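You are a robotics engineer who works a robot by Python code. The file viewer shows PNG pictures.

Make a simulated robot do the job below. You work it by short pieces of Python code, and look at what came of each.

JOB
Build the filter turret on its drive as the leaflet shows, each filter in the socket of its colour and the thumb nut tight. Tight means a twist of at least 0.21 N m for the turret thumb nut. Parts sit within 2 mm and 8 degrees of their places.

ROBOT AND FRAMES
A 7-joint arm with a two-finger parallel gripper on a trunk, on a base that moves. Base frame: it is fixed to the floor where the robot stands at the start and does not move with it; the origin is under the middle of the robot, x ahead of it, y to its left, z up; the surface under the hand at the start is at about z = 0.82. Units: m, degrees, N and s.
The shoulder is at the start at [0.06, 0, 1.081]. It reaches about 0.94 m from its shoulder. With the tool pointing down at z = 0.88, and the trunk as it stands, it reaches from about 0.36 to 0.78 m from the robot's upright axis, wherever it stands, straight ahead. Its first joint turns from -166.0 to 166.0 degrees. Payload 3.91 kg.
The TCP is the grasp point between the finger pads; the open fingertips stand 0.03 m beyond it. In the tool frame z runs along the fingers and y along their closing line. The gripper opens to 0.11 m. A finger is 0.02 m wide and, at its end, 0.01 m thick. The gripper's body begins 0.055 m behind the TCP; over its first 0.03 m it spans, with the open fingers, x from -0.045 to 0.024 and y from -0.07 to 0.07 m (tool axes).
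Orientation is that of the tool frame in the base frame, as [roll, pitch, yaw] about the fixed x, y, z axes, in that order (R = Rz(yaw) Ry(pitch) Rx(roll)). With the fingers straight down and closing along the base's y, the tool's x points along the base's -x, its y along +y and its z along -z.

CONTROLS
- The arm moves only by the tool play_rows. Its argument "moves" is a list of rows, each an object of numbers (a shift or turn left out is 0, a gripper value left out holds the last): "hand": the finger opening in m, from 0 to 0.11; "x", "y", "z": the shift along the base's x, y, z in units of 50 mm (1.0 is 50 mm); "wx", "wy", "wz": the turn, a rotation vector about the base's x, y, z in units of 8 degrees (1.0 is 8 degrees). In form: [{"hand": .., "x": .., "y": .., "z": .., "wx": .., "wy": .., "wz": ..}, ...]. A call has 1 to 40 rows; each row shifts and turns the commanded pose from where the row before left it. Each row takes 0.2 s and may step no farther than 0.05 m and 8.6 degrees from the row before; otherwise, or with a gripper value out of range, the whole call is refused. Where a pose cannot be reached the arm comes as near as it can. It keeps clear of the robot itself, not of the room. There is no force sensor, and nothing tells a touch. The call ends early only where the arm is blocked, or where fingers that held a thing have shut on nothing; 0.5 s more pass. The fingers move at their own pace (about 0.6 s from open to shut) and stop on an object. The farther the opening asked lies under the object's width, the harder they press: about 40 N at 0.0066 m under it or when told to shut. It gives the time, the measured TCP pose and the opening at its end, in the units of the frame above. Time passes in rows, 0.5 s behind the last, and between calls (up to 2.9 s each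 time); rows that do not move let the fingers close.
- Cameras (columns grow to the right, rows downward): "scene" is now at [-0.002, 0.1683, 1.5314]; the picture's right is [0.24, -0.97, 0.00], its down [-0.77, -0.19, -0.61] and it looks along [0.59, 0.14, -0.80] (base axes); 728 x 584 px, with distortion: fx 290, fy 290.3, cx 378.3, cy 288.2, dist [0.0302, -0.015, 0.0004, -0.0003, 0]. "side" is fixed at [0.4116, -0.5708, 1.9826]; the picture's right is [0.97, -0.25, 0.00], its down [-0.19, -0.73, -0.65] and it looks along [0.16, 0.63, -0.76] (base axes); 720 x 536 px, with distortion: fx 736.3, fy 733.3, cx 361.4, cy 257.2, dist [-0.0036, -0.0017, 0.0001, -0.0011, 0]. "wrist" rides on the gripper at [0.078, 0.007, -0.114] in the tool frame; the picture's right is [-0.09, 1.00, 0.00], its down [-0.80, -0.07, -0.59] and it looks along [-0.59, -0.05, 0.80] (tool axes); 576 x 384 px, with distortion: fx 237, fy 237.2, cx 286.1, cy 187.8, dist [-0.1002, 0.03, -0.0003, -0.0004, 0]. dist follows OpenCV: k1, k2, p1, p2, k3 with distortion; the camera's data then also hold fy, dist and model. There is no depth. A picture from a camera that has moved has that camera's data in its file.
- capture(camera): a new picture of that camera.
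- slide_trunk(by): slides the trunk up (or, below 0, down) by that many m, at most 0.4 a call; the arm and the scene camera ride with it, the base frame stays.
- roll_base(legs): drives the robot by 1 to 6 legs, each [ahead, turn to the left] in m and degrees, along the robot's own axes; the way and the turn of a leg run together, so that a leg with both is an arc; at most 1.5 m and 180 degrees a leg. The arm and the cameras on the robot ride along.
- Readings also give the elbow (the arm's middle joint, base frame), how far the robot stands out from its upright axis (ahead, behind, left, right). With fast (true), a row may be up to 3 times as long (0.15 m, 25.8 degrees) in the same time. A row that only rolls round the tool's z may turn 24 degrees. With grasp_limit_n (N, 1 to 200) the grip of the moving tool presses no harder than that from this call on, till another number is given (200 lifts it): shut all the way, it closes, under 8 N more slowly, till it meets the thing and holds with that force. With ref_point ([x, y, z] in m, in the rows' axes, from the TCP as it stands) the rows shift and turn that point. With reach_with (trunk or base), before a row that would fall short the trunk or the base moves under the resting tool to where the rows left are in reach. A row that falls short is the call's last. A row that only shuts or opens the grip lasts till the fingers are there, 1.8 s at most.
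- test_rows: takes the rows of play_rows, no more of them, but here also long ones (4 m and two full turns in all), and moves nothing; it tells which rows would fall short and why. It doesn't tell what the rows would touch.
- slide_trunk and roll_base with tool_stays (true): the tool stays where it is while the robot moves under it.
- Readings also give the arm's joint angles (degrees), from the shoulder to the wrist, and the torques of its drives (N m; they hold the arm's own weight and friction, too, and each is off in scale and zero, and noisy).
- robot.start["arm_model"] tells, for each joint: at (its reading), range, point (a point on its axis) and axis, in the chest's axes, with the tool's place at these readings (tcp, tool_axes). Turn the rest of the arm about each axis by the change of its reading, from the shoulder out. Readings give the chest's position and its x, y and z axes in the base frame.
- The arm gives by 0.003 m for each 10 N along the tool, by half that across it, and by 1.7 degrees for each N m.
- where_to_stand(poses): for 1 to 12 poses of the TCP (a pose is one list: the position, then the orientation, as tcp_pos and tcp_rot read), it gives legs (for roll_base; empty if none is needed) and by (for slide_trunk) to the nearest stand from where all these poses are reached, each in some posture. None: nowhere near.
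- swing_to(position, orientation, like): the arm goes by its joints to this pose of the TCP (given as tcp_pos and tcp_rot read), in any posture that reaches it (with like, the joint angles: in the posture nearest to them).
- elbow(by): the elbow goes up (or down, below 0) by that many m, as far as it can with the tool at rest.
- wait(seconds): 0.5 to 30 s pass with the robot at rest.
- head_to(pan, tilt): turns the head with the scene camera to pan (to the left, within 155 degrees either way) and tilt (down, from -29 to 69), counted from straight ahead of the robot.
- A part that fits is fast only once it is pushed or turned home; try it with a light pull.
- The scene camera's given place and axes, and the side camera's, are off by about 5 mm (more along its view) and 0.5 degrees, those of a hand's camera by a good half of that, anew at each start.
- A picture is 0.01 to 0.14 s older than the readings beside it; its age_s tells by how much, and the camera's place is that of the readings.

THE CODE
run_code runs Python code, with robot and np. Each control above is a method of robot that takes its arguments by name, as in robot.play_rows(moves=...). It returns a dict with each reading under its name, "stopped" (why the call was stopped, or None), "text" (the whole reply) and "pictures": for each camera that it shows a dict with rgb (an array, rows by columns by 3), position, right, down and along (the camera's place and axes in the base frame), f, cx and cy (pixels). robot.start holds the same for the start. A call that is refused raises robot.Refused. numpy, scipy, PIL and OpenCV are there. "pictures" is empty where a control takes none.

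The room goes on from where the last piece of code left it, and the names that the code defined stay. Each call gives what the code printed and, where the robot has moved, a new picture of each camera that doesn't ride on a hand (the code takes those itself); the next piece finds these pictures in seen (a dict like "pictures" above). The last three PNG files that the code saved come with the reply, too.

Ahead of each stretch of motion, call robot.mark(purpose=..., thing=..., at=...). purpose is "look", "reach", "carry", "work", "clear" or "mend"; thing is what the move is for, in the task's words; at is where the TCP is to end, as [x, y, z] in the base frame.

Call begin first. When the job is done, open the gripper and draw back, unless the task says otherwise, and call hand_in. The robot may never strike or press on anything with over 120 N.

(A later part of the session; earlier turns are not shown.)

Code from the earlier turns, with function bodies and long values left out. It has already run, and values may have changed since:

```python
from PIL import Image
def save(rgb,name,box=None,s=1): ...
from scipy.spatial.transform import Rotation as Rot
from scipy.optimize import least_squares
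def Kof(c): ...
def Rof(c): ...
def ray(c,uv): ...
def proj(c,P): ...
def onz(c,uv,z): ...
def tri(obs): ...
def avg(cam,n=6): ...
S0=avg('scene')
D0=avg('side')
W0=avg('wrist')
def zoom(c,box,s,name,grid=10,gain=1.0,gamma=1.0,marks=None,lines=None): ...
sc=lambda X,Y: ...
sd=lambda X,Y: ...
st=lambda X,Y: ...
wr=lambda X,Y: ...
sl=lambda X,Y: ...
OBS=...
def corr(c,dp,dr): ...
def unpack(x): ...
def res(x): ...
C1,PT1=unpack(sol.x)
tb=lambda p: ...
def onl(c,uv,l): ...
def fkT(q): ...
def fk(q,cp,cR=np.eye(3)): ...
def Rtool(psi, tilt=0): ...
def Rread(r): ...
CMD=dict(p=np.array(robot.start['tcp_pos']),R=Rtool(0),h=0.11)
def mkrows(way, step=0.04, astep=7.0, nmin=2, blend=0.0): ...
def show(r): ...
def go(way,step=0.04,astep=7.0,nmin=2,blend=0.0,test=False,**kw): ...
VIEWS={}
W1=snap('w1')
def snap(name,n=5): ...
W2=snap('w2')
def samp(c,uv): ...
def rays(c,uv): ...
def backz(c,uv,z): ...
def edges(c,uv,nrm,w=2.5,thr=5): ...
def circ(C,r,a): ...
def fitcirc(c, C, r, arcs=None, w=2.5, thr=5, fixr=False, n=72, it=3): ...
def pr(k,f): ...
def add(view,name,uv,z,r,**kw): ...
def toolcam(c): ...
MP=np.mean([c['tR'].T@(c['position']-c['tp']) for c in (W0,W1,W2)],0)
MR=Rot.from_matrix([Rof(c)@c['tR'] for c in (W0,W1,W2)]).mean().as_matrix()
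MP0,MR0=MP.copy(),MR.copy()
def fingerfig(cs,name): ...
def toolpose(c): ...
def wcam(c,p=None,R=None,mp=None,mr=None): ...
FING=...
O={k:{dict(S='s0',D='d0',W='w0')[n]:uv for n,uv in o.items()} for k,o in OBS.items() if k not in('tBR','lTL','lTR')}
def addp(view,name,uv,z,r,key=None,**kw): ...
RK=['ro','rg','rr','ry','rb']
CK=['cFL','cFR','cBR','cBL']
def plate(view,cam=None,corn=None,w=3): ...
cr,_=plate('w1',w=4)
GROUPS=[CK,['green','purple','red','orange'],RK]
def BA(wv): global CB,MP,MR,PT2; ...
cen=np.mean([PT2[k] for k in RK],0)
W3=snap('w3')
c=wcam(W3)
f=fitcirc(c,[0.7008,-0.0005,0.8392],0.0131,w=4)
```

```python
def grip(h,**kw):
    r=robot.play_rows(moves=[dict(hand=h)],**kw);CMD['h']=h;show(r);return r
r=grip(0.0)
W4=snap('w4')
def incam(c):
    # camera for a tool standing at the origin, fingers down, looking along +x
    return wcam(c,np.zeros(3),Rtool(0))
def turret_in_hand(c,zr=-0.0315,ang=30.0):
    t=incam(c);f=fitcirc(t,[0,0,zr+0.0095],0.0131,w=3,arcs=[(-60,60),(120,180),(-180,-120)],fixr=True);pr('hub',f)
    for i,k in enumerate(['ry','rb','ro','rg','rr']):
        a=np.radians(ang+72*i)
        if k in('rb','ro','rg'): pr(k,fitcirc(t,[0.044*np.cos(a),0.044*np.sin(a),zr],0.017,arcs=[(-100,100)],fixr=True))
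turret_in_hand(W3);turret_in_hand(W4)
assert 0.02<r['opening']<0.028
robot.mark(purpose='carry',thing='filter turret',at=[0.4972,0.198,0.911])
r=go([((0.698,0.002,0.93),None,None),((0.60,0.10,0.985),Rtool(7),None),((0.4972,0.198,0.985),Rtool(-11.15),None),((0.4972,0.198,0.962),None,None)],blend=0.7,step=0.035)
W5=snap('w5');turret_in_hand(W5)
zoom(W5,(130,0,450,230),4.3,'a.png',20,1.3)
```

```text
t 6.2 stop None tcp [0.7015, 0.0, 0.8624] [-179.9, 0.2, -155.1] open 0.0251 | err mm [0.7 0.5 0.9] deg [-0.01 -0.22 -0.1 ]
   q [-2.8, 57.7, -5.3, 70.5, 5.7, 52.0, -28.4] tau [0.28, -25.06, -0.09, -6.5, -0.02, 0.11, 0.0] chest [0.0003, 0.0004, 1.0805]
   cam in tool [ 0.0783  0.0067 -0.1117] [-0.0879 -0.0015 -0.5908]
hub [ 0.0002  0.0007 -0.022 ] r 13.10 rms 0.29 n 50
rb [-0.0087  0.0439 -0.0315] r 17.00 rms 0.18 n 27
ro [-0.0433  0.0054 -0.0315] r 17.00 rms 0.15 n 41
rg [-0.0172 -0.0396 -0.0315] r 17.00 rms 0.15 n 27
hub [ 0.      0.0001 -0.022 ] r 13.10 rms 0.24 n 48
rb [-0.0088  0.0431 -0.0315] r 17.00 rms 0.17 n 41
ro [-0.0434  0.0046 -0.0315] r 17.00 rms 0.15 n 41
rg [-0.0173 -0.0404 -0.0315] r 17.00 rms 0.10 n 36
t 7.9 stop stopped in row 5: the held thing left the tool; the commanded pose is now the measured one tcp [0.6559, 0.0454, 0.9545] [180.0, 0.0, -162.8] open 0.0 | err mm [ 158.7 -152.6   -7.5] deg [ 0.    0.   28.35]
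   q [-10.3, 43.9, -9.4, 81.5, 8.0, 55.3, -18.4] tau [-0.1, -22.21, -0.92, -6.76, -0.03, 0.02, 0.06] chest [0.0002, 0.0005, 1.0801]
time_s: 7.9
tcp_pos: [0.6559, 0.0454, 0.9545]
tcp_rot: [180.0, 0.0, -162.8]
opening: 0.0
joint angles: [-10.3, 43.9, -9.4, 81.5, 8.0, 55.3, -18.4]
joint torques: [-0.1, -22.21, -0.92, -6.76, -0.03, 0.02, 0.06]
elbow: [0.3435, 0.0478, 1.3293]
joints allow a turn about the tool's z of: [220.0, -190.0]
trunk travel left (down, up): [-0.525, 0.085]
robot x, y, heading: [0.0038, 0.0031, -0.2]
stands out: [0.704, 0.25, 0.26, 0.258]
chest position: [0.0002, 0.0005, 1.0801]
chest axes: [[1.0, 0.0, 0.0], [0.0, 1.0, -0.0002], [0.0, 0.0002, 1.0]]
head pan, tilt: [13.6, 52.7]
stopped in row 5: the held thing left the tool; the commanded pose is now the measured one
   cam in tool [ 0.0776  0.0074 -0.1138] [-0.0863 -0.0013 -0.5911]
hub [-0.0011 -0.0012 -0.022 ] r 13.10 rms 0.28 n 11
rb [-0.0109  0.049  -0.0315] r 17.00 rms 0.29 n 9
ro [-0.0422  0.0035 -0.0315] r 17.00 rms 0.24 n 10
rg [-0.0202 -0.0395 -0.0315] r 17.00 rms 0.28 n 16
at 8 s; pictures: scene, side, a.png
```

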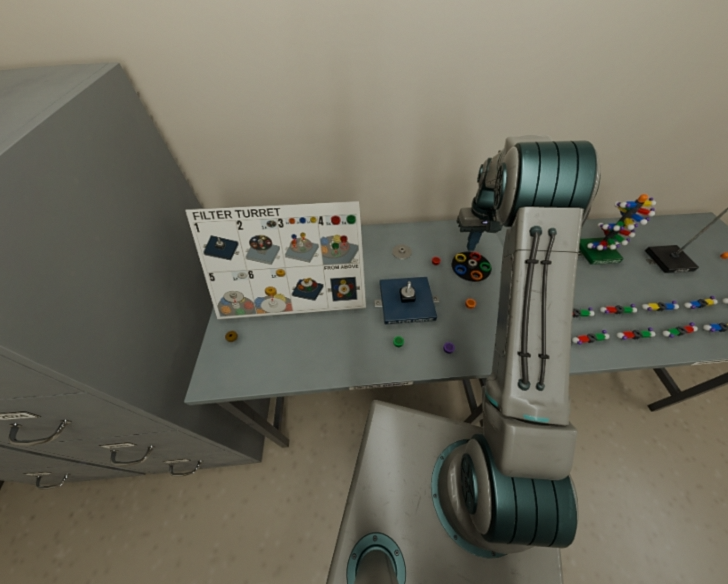

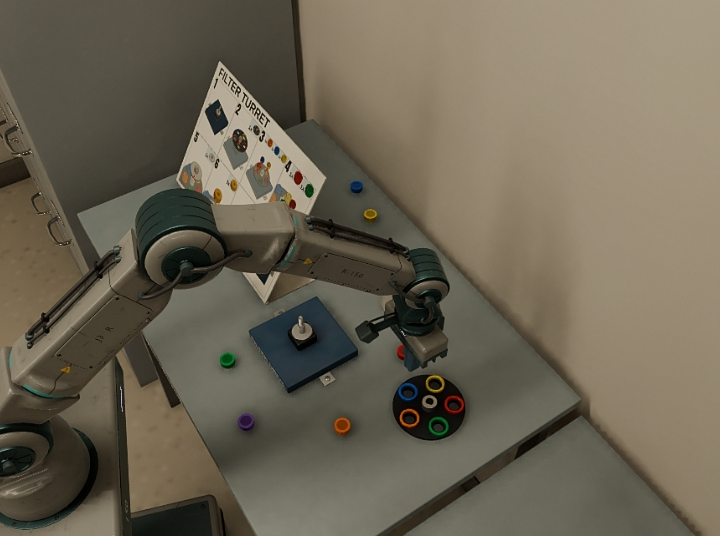

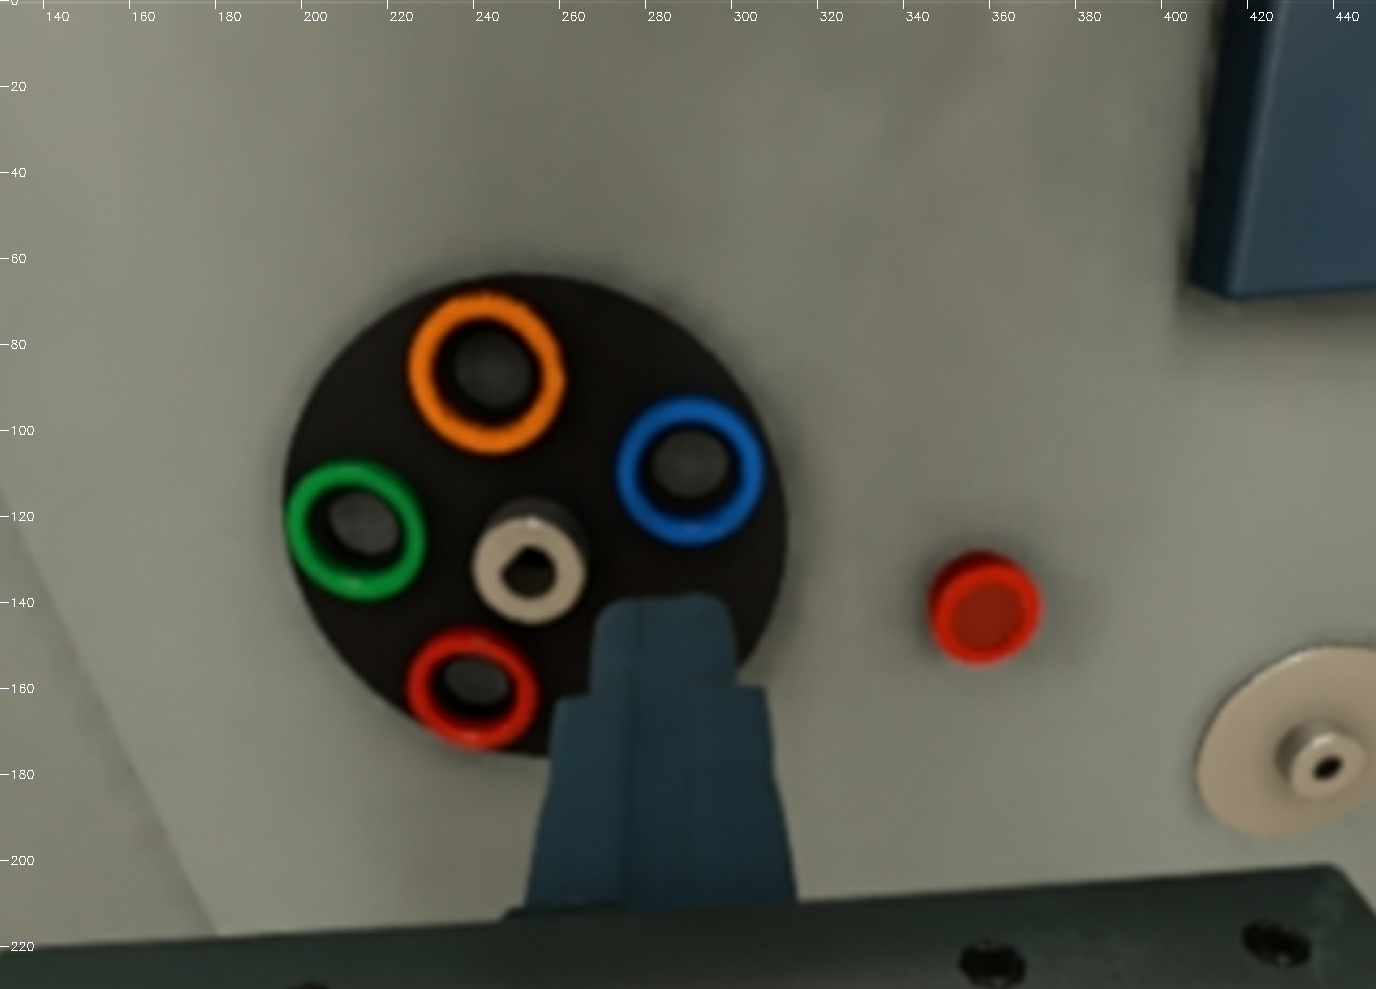

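```python
import os
print(os.listdir('.'))
CMD.update(p=toolpose(W5)[0],R=toolpose(W5)[1],h=0.0)
a=zoom(W3,(225,115,350,215),7,None,10,1.8,0.7);b=zoom(W4,(225,115,350,215),7,None,10,1.8,0.7)
Image.fromarray(np.hstack([a,b])).save('a.png')
fingerfig((W3,W4,W5),'b.png')
S5=avg('scene');D5=avg('side')
def recam(n,c):
    t=dict(CB[n]);t['rgb']=c['rgb'];t.pop('lin',None);return t
p,R=toolpose(W5);P=[p+R@np.array(v) for v in [[0,0,0],[.01,.01,.03],[-.01,.01,.03],[.01,-.01,.03],[-.01,-.01,.03]]]
s=recam('s0',S5);d=recam('d0',D5)
a=zoom(s,(445,200,505,290),10,None,10,1.8,0.7,marks=proj(s,P));b=zoom(d,(385,310,475,400),10,None,10,1.8,0.7,marks=proj(d,P))
Image.fromarray(np.hstack([a,b])).save('c.png')
c=wcam(W5);T5={}
for k,uv in dict(ro=(243,87),rg=(213,124),rb=(290.5,110),rr=(240,161)).items():
    f=fitcirc(c,onz(c,uv,0.83),0.017,arcs=[(-100,100)],fixr=True,w=1.5);pr(k,f);T5[k]=f['C']
f=fitcirc(c,onz(c,(253,132.6),0.8395),0.0131);pr('hub',f);T5['hub']=f['C']
print([(k,np.degrees(np.arctan2(*(T5[k]-T5['hub'])[[1,0]]))) for k in T5])
pr('red',fitcirc(c,PT2['red'],0.0139,arcs=[(-90,90)],fixr=True))
```

```text
['now.json', '.link', '.new', 'a.png', '.mark', 'c.png', '.shown', 'printed.txt', 'pics', 'b.png']
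ro [0.6446 0.0009 0.83  ] r 17.00 rms 0.08 n 41
rg [ 0.6887 -0.0265  0.83  ] r 17.00 rms 0.11 n 29
rb [0.657  0.0512 0.83  ] r 17.00 rms 0.09 n 41
rr [0.7282 0.0068 0.83  ] r 17.00 rms 0.21 n 39
hub [0.6851 0.0175 0.8395] r 13.25 rms 0.14 n 72
[('ro', np.float64(-157.703597245881)), ('rg', np.float64(-85.35868702992958)), ('rb', np.float64(129.77329497010714)), ('rr', np.float64(-13.92096621815681)), ('hub', np.float64(0.0))]
red [0.6742 0.1328 0.8336] r 13.90 rms 0.12 n 37
at 8 s; pictures: a.png, b.png, c.png
```

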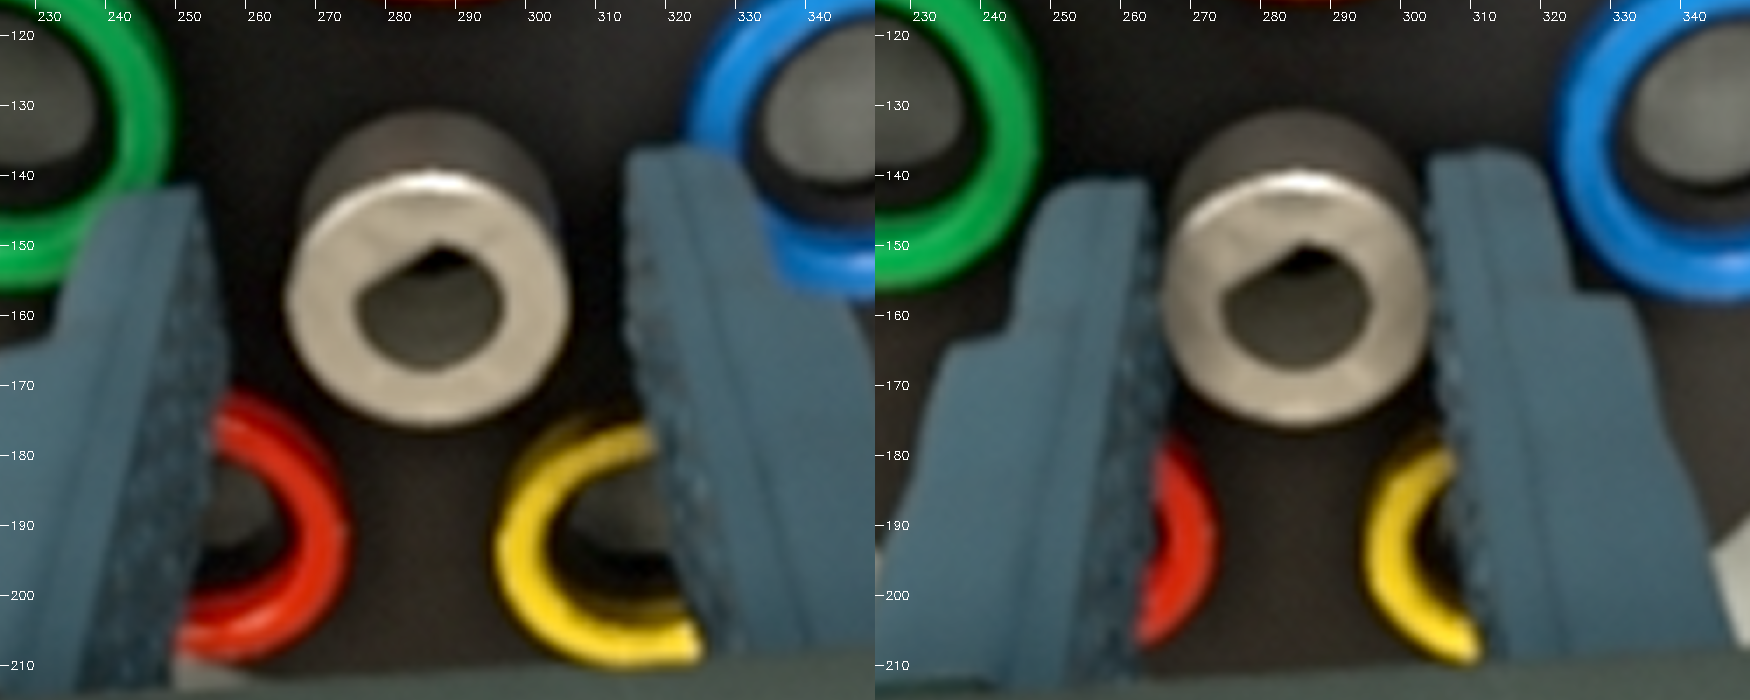

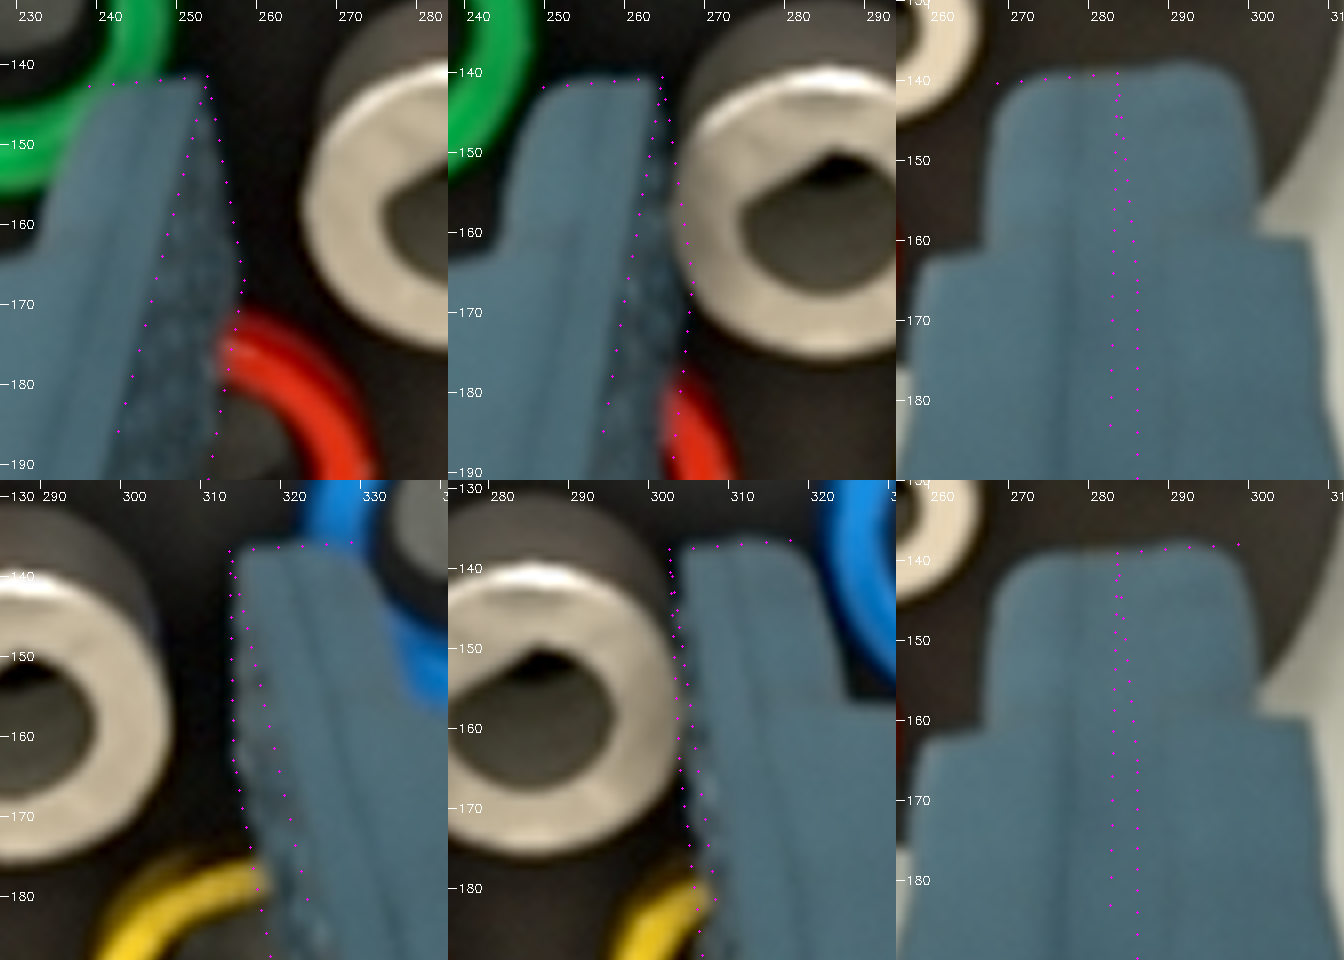

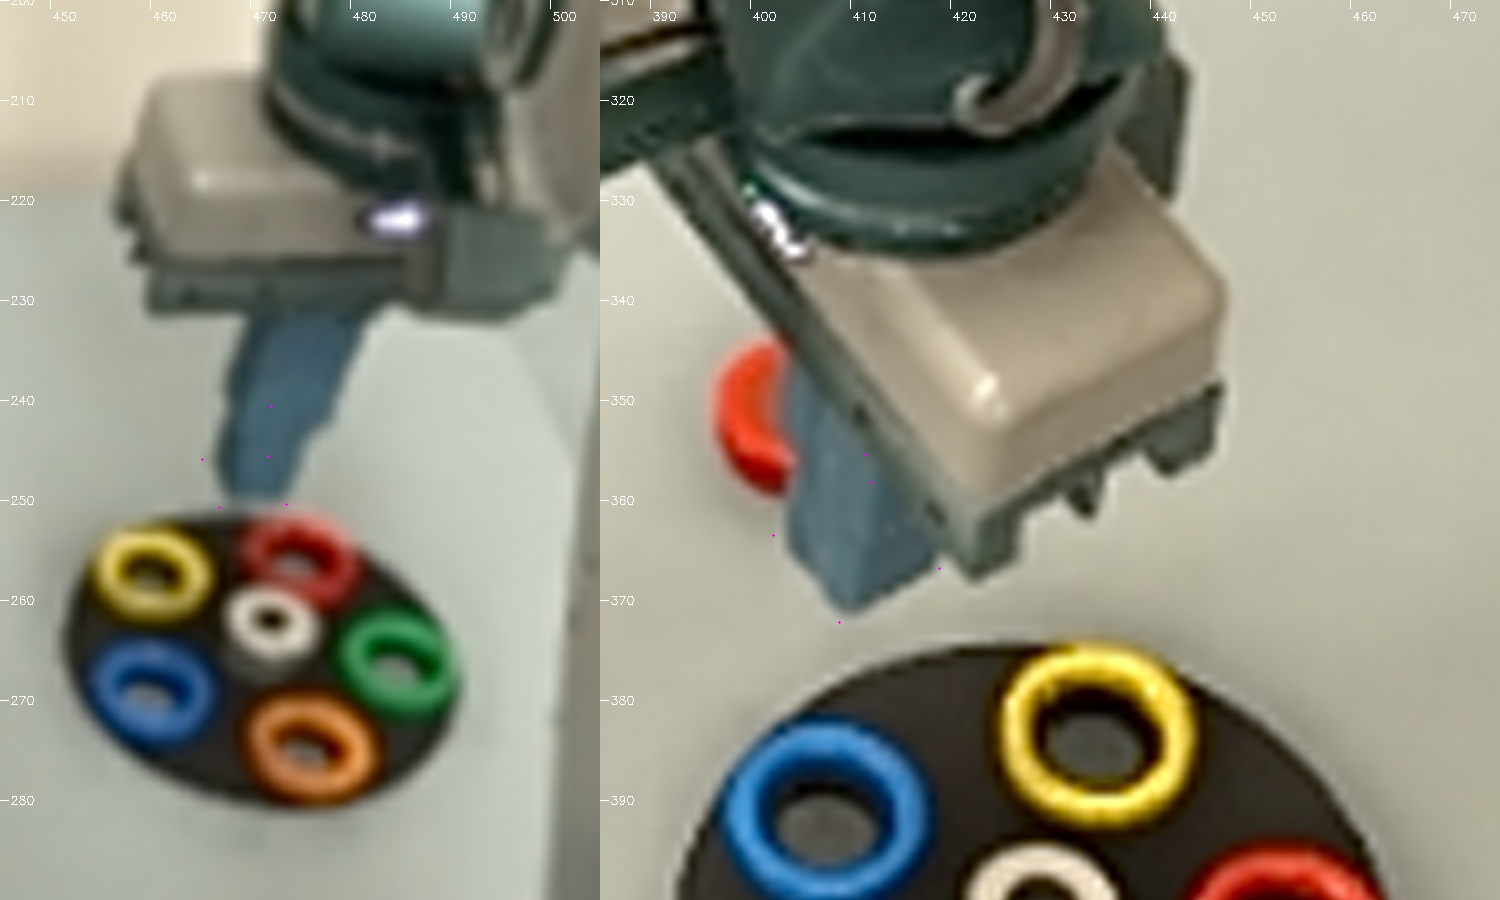

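```python
cen=np.mean([T5[k]-0.044*np.array([np.cos(np.radians(58.2+a)),np.sin(np.radians(58.2+a)),0]) for k,a in dict(rb=72,ro=144,rg=216,rr=288).items()],0);print(cen)
robot.mark(purpose='mend',thing='filter turret',at=[0.6854,0.0172,0.857])
r=go([((0.6854,0.0172,0.905),Rtool(40.2),0.032),((0.6854,0.0172,0.876),None,None)],step=0.025,blend=0.6)
W6=snap('w6')
turret_in_hand(W6,zr=0.83-toolpose(W6)[0][2],ang=18.0)
zoom(W6,(150,30,420,230),5,'a.png',20,1.3)
```

```text
[0.6854 0.0175 0.83  ]
t 9.6 stop None tcp [0.6855, 0.0163, 0.8745] [179.9, 0.0, -139.7] open 0.0321 | err mm [ 0.1 -0.9 -1.5] deg [0.08 0.06 0.1 ]
   q [-3.3, 54.3, -3.2, 74.9, 3.3, 50.9, -41.0] tau [-0.35, -24.77, -0.17, -6.67, -0.02, 0.03, 0.06] chest [0.0003, 0.0004, 1.0801]
   cam in tool [ 0.077   0.0054 -0.1135] [-0.0884  0.0032 -0.5927]
hub [-0.0007  0.0016 -0.035 ] r 13.10 rms 0.24 n 50
rb [-0.0002  0.0454 -0.0445] r 17.00 rms 0.31 n 31
ro [-0.042   0.0154 -0.0445] r 17.00 rms 0.09 n 41
rg [-0.0262 -0.0337 -0.0445] r 17.00 rms 0.08 n 41
at 10 s; pictures: scene, side, a.png
```

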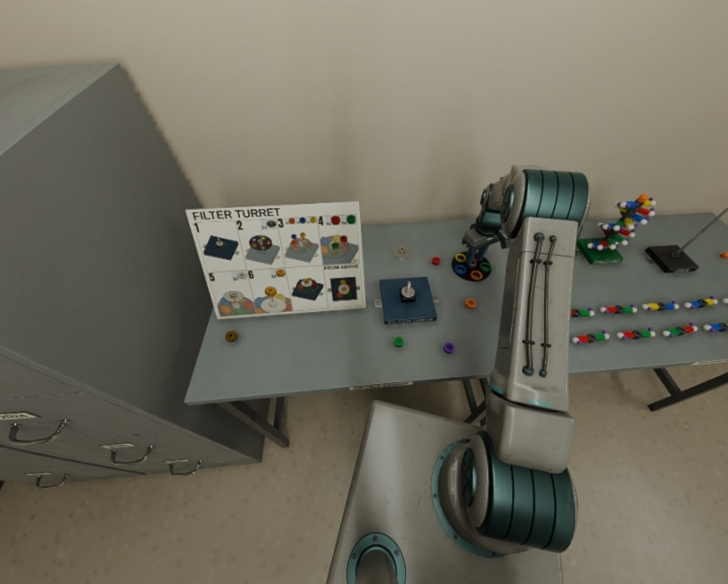

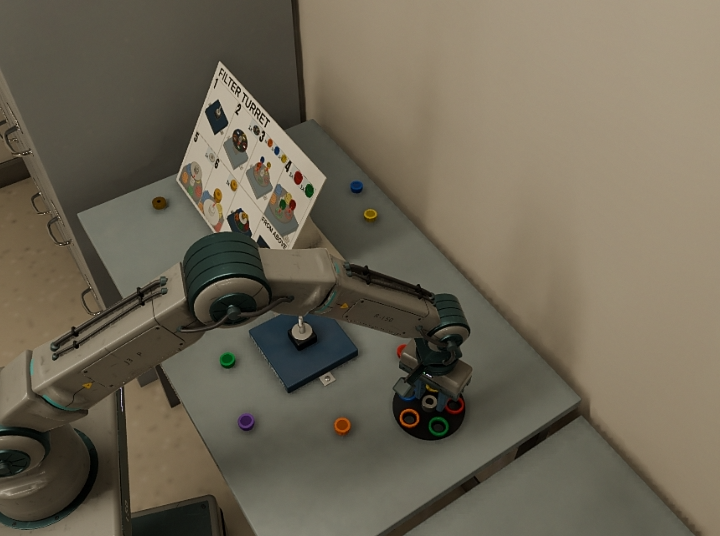

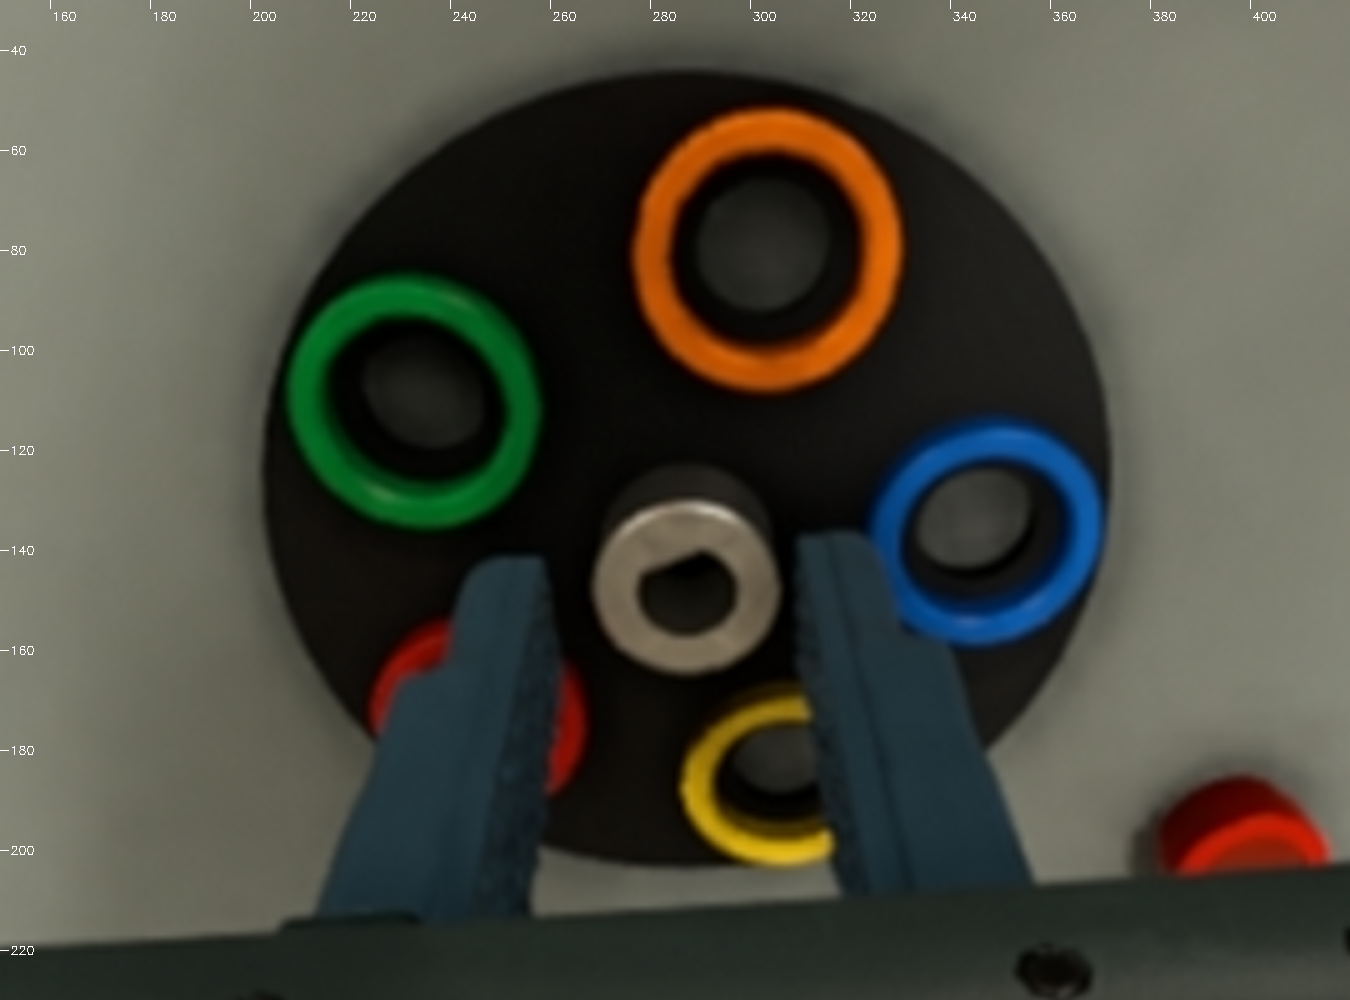

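```python
def hv(psi,x,y,z=0): return Rot.from_euler('z',psi,degrees=True).apply([x,y,z])
CMD['p']=CMD['p']+np.array([0.0003,-0.001,-0.0012])
r=go([(CMD['p']+hv(40.2,-0.0004,0.0012,-0.004),None,None),(CMD['p']+hv(40.2,-0.0004,0.0012,-0.0178),None,None)],step=0.01)
W7=snap('w7');turret_in_hand(W7,zr=-0.027,ang=18.0)
r=robot.play_rows(moves=[dict(hand=0.0),dict()]);CMD['h']=0;show(r)
W8=snap('w8');turret_in_hand(W8,zr=-0.027,ang=18.0)
robot.mark(purpose='carry',thing='filter turret',at=[0.4972,0.198,0.906])
r=go([(CMD['p']+[0,0,0.012],None,None)],step=0.008)
W9=snap('w9');turret_in_hand(W9,zr=-0.027,ang=18.0)
Image.fromarray(np.hstack([zoom(c,(190,40,385,220),3,None,20,1.5,0.8) for c in (W7,W8,W9)])).save('a.png')
```

```text
t 10.8 stop None tcp [0.684, 0.0178, 0.8593] [179.9, 0.1, -139.7] open 0.0321 | err mm [-0.6  0.9  2.3] deg [ 0.14 -0.01  0.1 ]
   q [-3.3, 55.5, -3.0, 75.4, 3.3, 49.1, -40.9] tau [-0.11, -24.09, -0.09, -6.37, -0.06, 0.05, 0.07] chest [0.0002, 0.0004, 1.0801]
   cam in tool [ 0.078   0.0062 -0.1123] [-0.0876  0.0029 -0.5909]
hub [-0.0009  0.     -0.0175] r 13.10 rms 0.18 n 46
rb [-0.0003  0.0429 -0.027 ] r 17.00 rms 0.21 n 27
ro [-0.042   0.0136 -0.027 ] r 17.00 rms 0.25 n 41
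rg [-0.0262 -0.0349 -0.027 ] r 17.00 rms 0.27 n 38
t 11.6 stop None tcp [0.6839, 0.0179, 0.8588] [179.9, 0.0, -139.7] open 0.025 | err mm [-0.7  1.   1.8] deg [0.08 0.06 0.1 ]
   q [-3.4, 55.6, -3.0, 75.4, 3.3, 49.1, -40.9] tau [0.22, -24.94, 0.32, -6.44, -0.05, 0.12, -0.04] chest [0.0003, 0.0004, 1.0801]
   cam in tool [ 0.0781  0.0061 -0.1122] [-0.0876  0.0027 -0.5921]
hub [-0.0006  0.0002 -0.0175] r 13.10 rms 0.22 n 44
rb [ 0.      0.0434 -0.027 ] r 17.00 rms 0.16 n 32
ro [-0.0418  0.0139 -0.027 ] r 17.00 rms 0.22 n 41
rg [-0.0261 -0.0348 -0.027 ] r 17.00 rms 0.20 n 41
t 12.7 stop None tcp [0.6836, 0.0172, 0.8702] [-180.0, 0.1, -139.7] open 0.025 | err mm [-1.   0.3  1.2] deg [ 0.06 -0.08  0.1 ]
   q [-3.4, 54.5, -3.0, 75.3, 3.2, 50.1, -40.8] tau [0.22, -25.15, 0.02, -7.34, -0.08, 0.18, 0.03] chest [0.0003, 0.0004, 1.0801]
   cam in tool [ 0.0748  0.0065 -0.1134] [-0.0882  0.0011 -0.591 ]
hub [-0.0006  0.0002 -0.0175] r 13.10 rms 0.22 n 44
rb [ 0.0001  0.0434 -0.027 ] r 17.00 rms 0.18 n 32
ro [-0.0418  0.0139 -0.027 ] r 17.00 rms 0.22 n 41
rg [-0.026  -0.0348 -0.027 ] r 17.00 rms 0.19 n 41
at 13 s; pictures: scene, side, a.png
```

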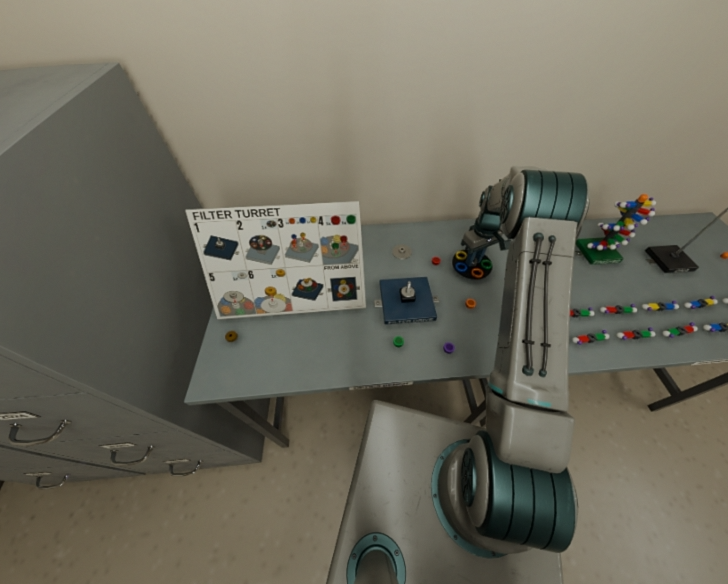

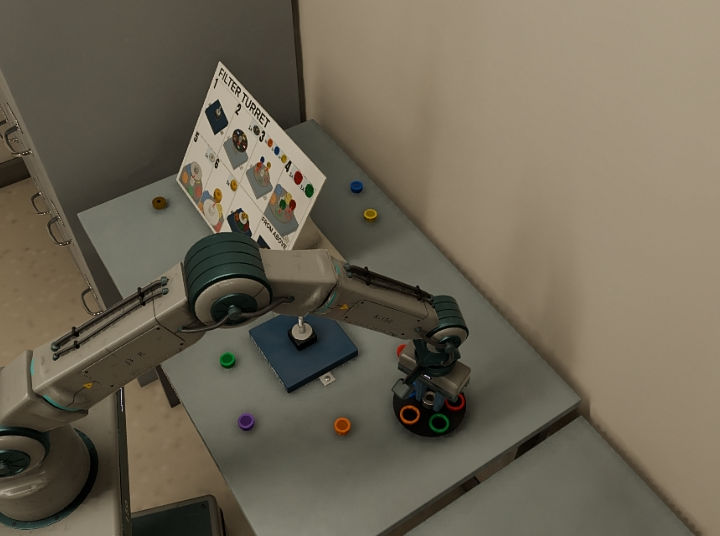

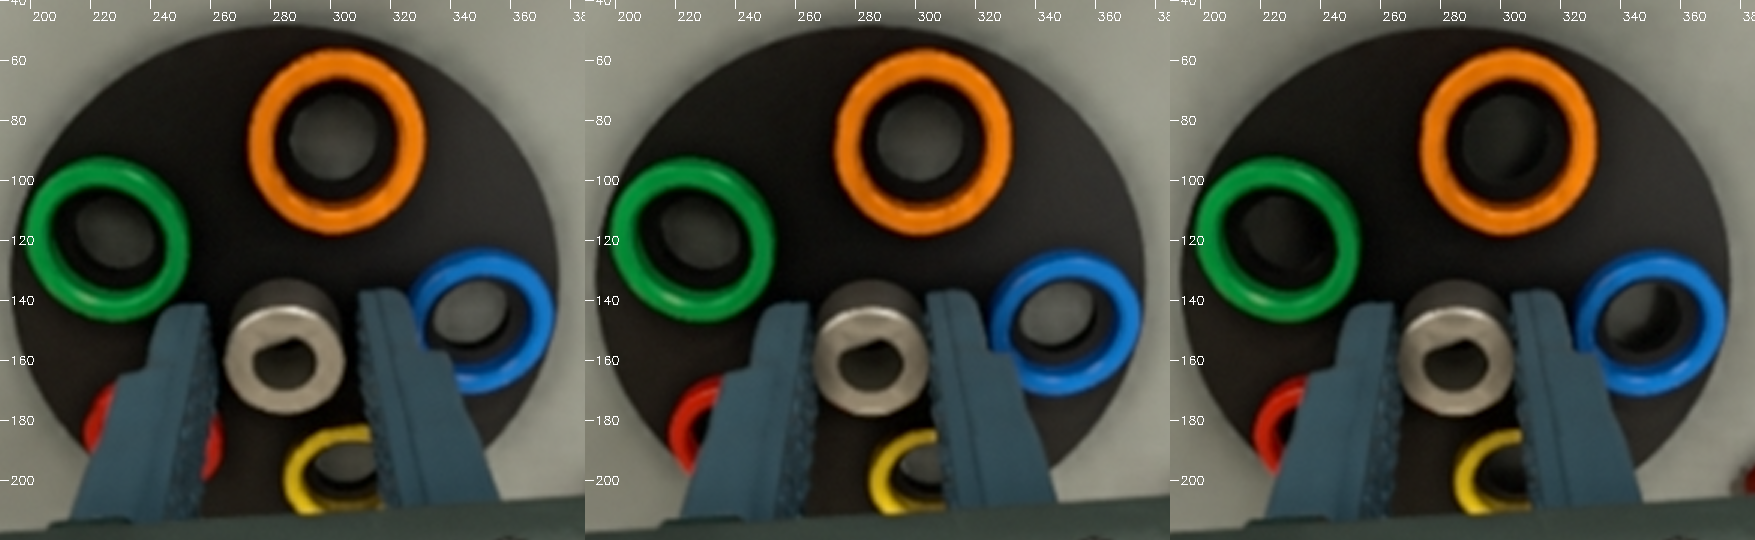

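```python
r=go([((0.675,0.026,0.915),None,None),((0.59,0.108,0.975),Rtool(20),None),((0.4972,0.198,0.975),Rtool(0.7),None),((0.4972,0.198,0.958),None,None)],blend=1.2,step=0.022,astep=4)
W10=snap('w10');turret_in_hand(W10,zr=-0.0285,ang=18.0)
c=wcam(W10)
zoom(W10,(130,0,450,230),4.3,'a.png',20,1.5,0.8,marks=proj(c,[PT2[CK[i]]*(1-t)+PT2[CK[i-1]]*t for i in range(4) for t in np.linspace(0,1,20)]))
```

```text
t 16.5 stop None tcp [0.4973, 0.199, 0.9593] [-179.9, 0.1, -179.2] open 0.025 | err mm [0.1 1.  1.3] deg [-0.1 -0.1  0.1]
   q [-33.4, 28.8, -11.2, 108.9, 7.7, 43.0, 17.1] tau [0.14, -19.17, -0.52, -6.52, -0.04, 0.19, -0.02] chest [0.0003, 0.0005, 1.0801]
   cam in tool [ 0.0783  0.0065 -0.114 ] [-0.0883  0.0001 -0.5909]
hub [ 0.0004  0.0001 -0.019 ] r 13.10 rms 0.27 n 44
rb [ 0.0011  0.0446 -0.0285] r 17.00 rms 0.34 n 23
ro [-0.0411  0.014  -0.0285] r 17.00 rms 0.14 n 41
rg [-0.0254 -0.0355 -0.0285] r 17.00 rms 0.21 n 39
at 16 s; pictures: scene, side, a.png
```

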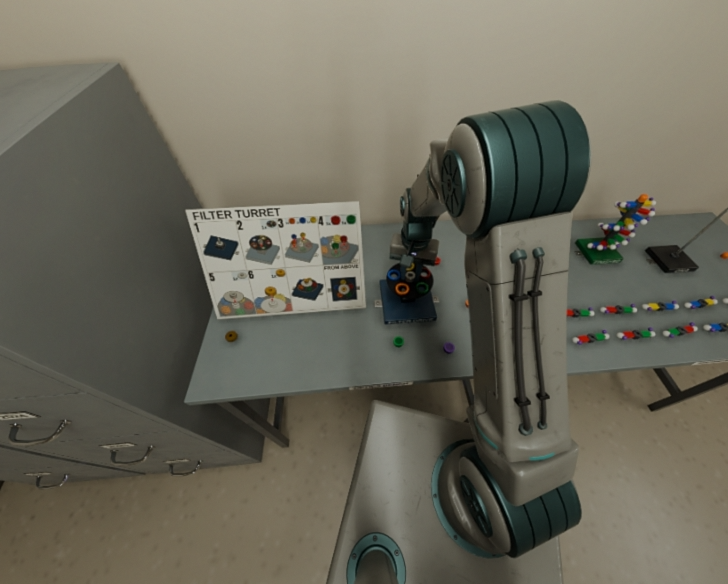

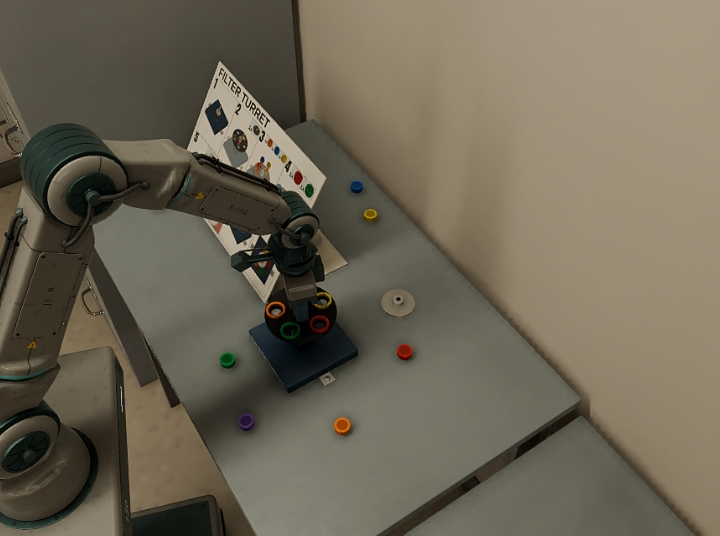

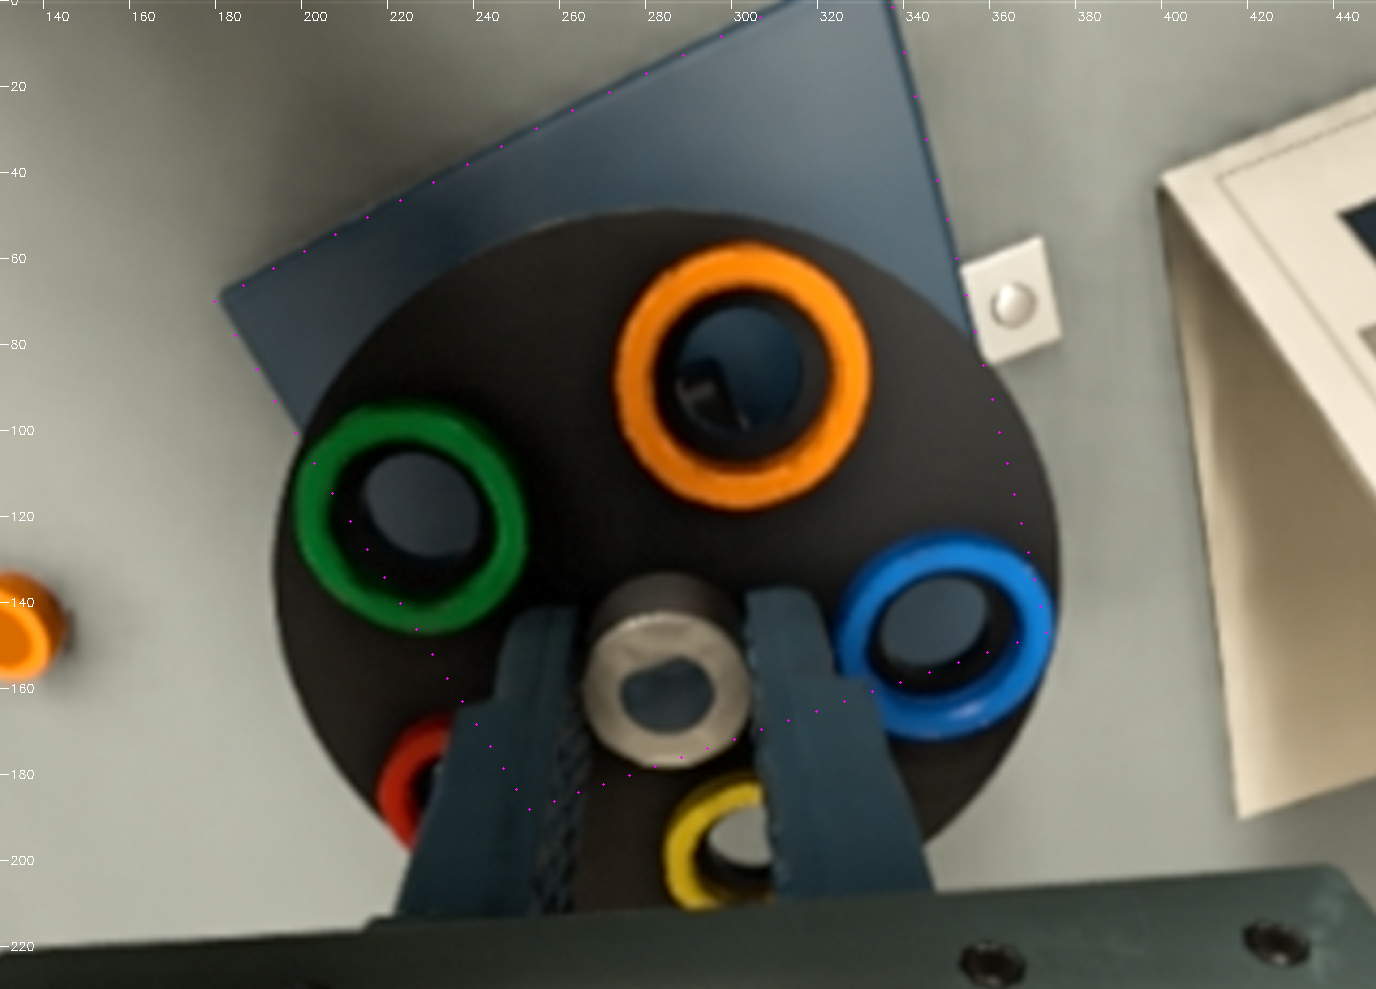

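```python
CMD['p']=CMD['p']+np.array([-0.0002,0.0005,0.0013])
r=go([((0.4970,0.1979,0.929),None,None)],step=0.012)
W11=snap('w11');turret_in_hand(W11,zr=-0.0285,ang=18.0)
t=incam(W11)
zoom(W11,(255,130,315,190),14,'a.png',5,1.5,0.8,marks=proj(t,circ([0,0,0.9123-0.929],0.004,np.linspace(0,6.28,24))))
c=wcam(W11)
zoom(W11,(130,0,450,230),4.3,'b.png',20,1.5,0.8,marks=proj(c,[PT2[CK[i]]*(1-t)+PT2[CK[i-1]]*t for i in range(4) for t in np.linspace(0,1,20)]))
```

```text
t 17.7 stop None tcp [0.4969, 0.1975, 0.9291] [-179.9, 0.1, -179.2] open 0.025 | err mm [-0.1 -0.4  0.1] deg [-0.1 -0.1  0.1]
   q [-33.7, 31.9, -11.8, 110.0, 9.6, 38.9, 15.3] tau [-0.47, -19.72, -0.59, -5.8, -0.13, 0.07, 0.1] chest [0.0002, 0.0011, 1.0805]
   cam in tool [ 0.0787  0.007  -0.1126] [-0.0878 -0.     -0.5931]
hub [ 0.0004  0.0001 -0.019 ] r 13.10 rms 0.28 n 45
rb [ 0.0011  0.0439 -0.0285] r 17.00 rms 0.21 n 32
ro [-0.0411  0.014  -0.0285] r 17.00 rms 0.15 n 41
rg [-0.0254 -0.0355 -0.0285] r 17.00 rms 0.20 n 41
at 18 s; pictures: scene, side, a.png, b.png
```

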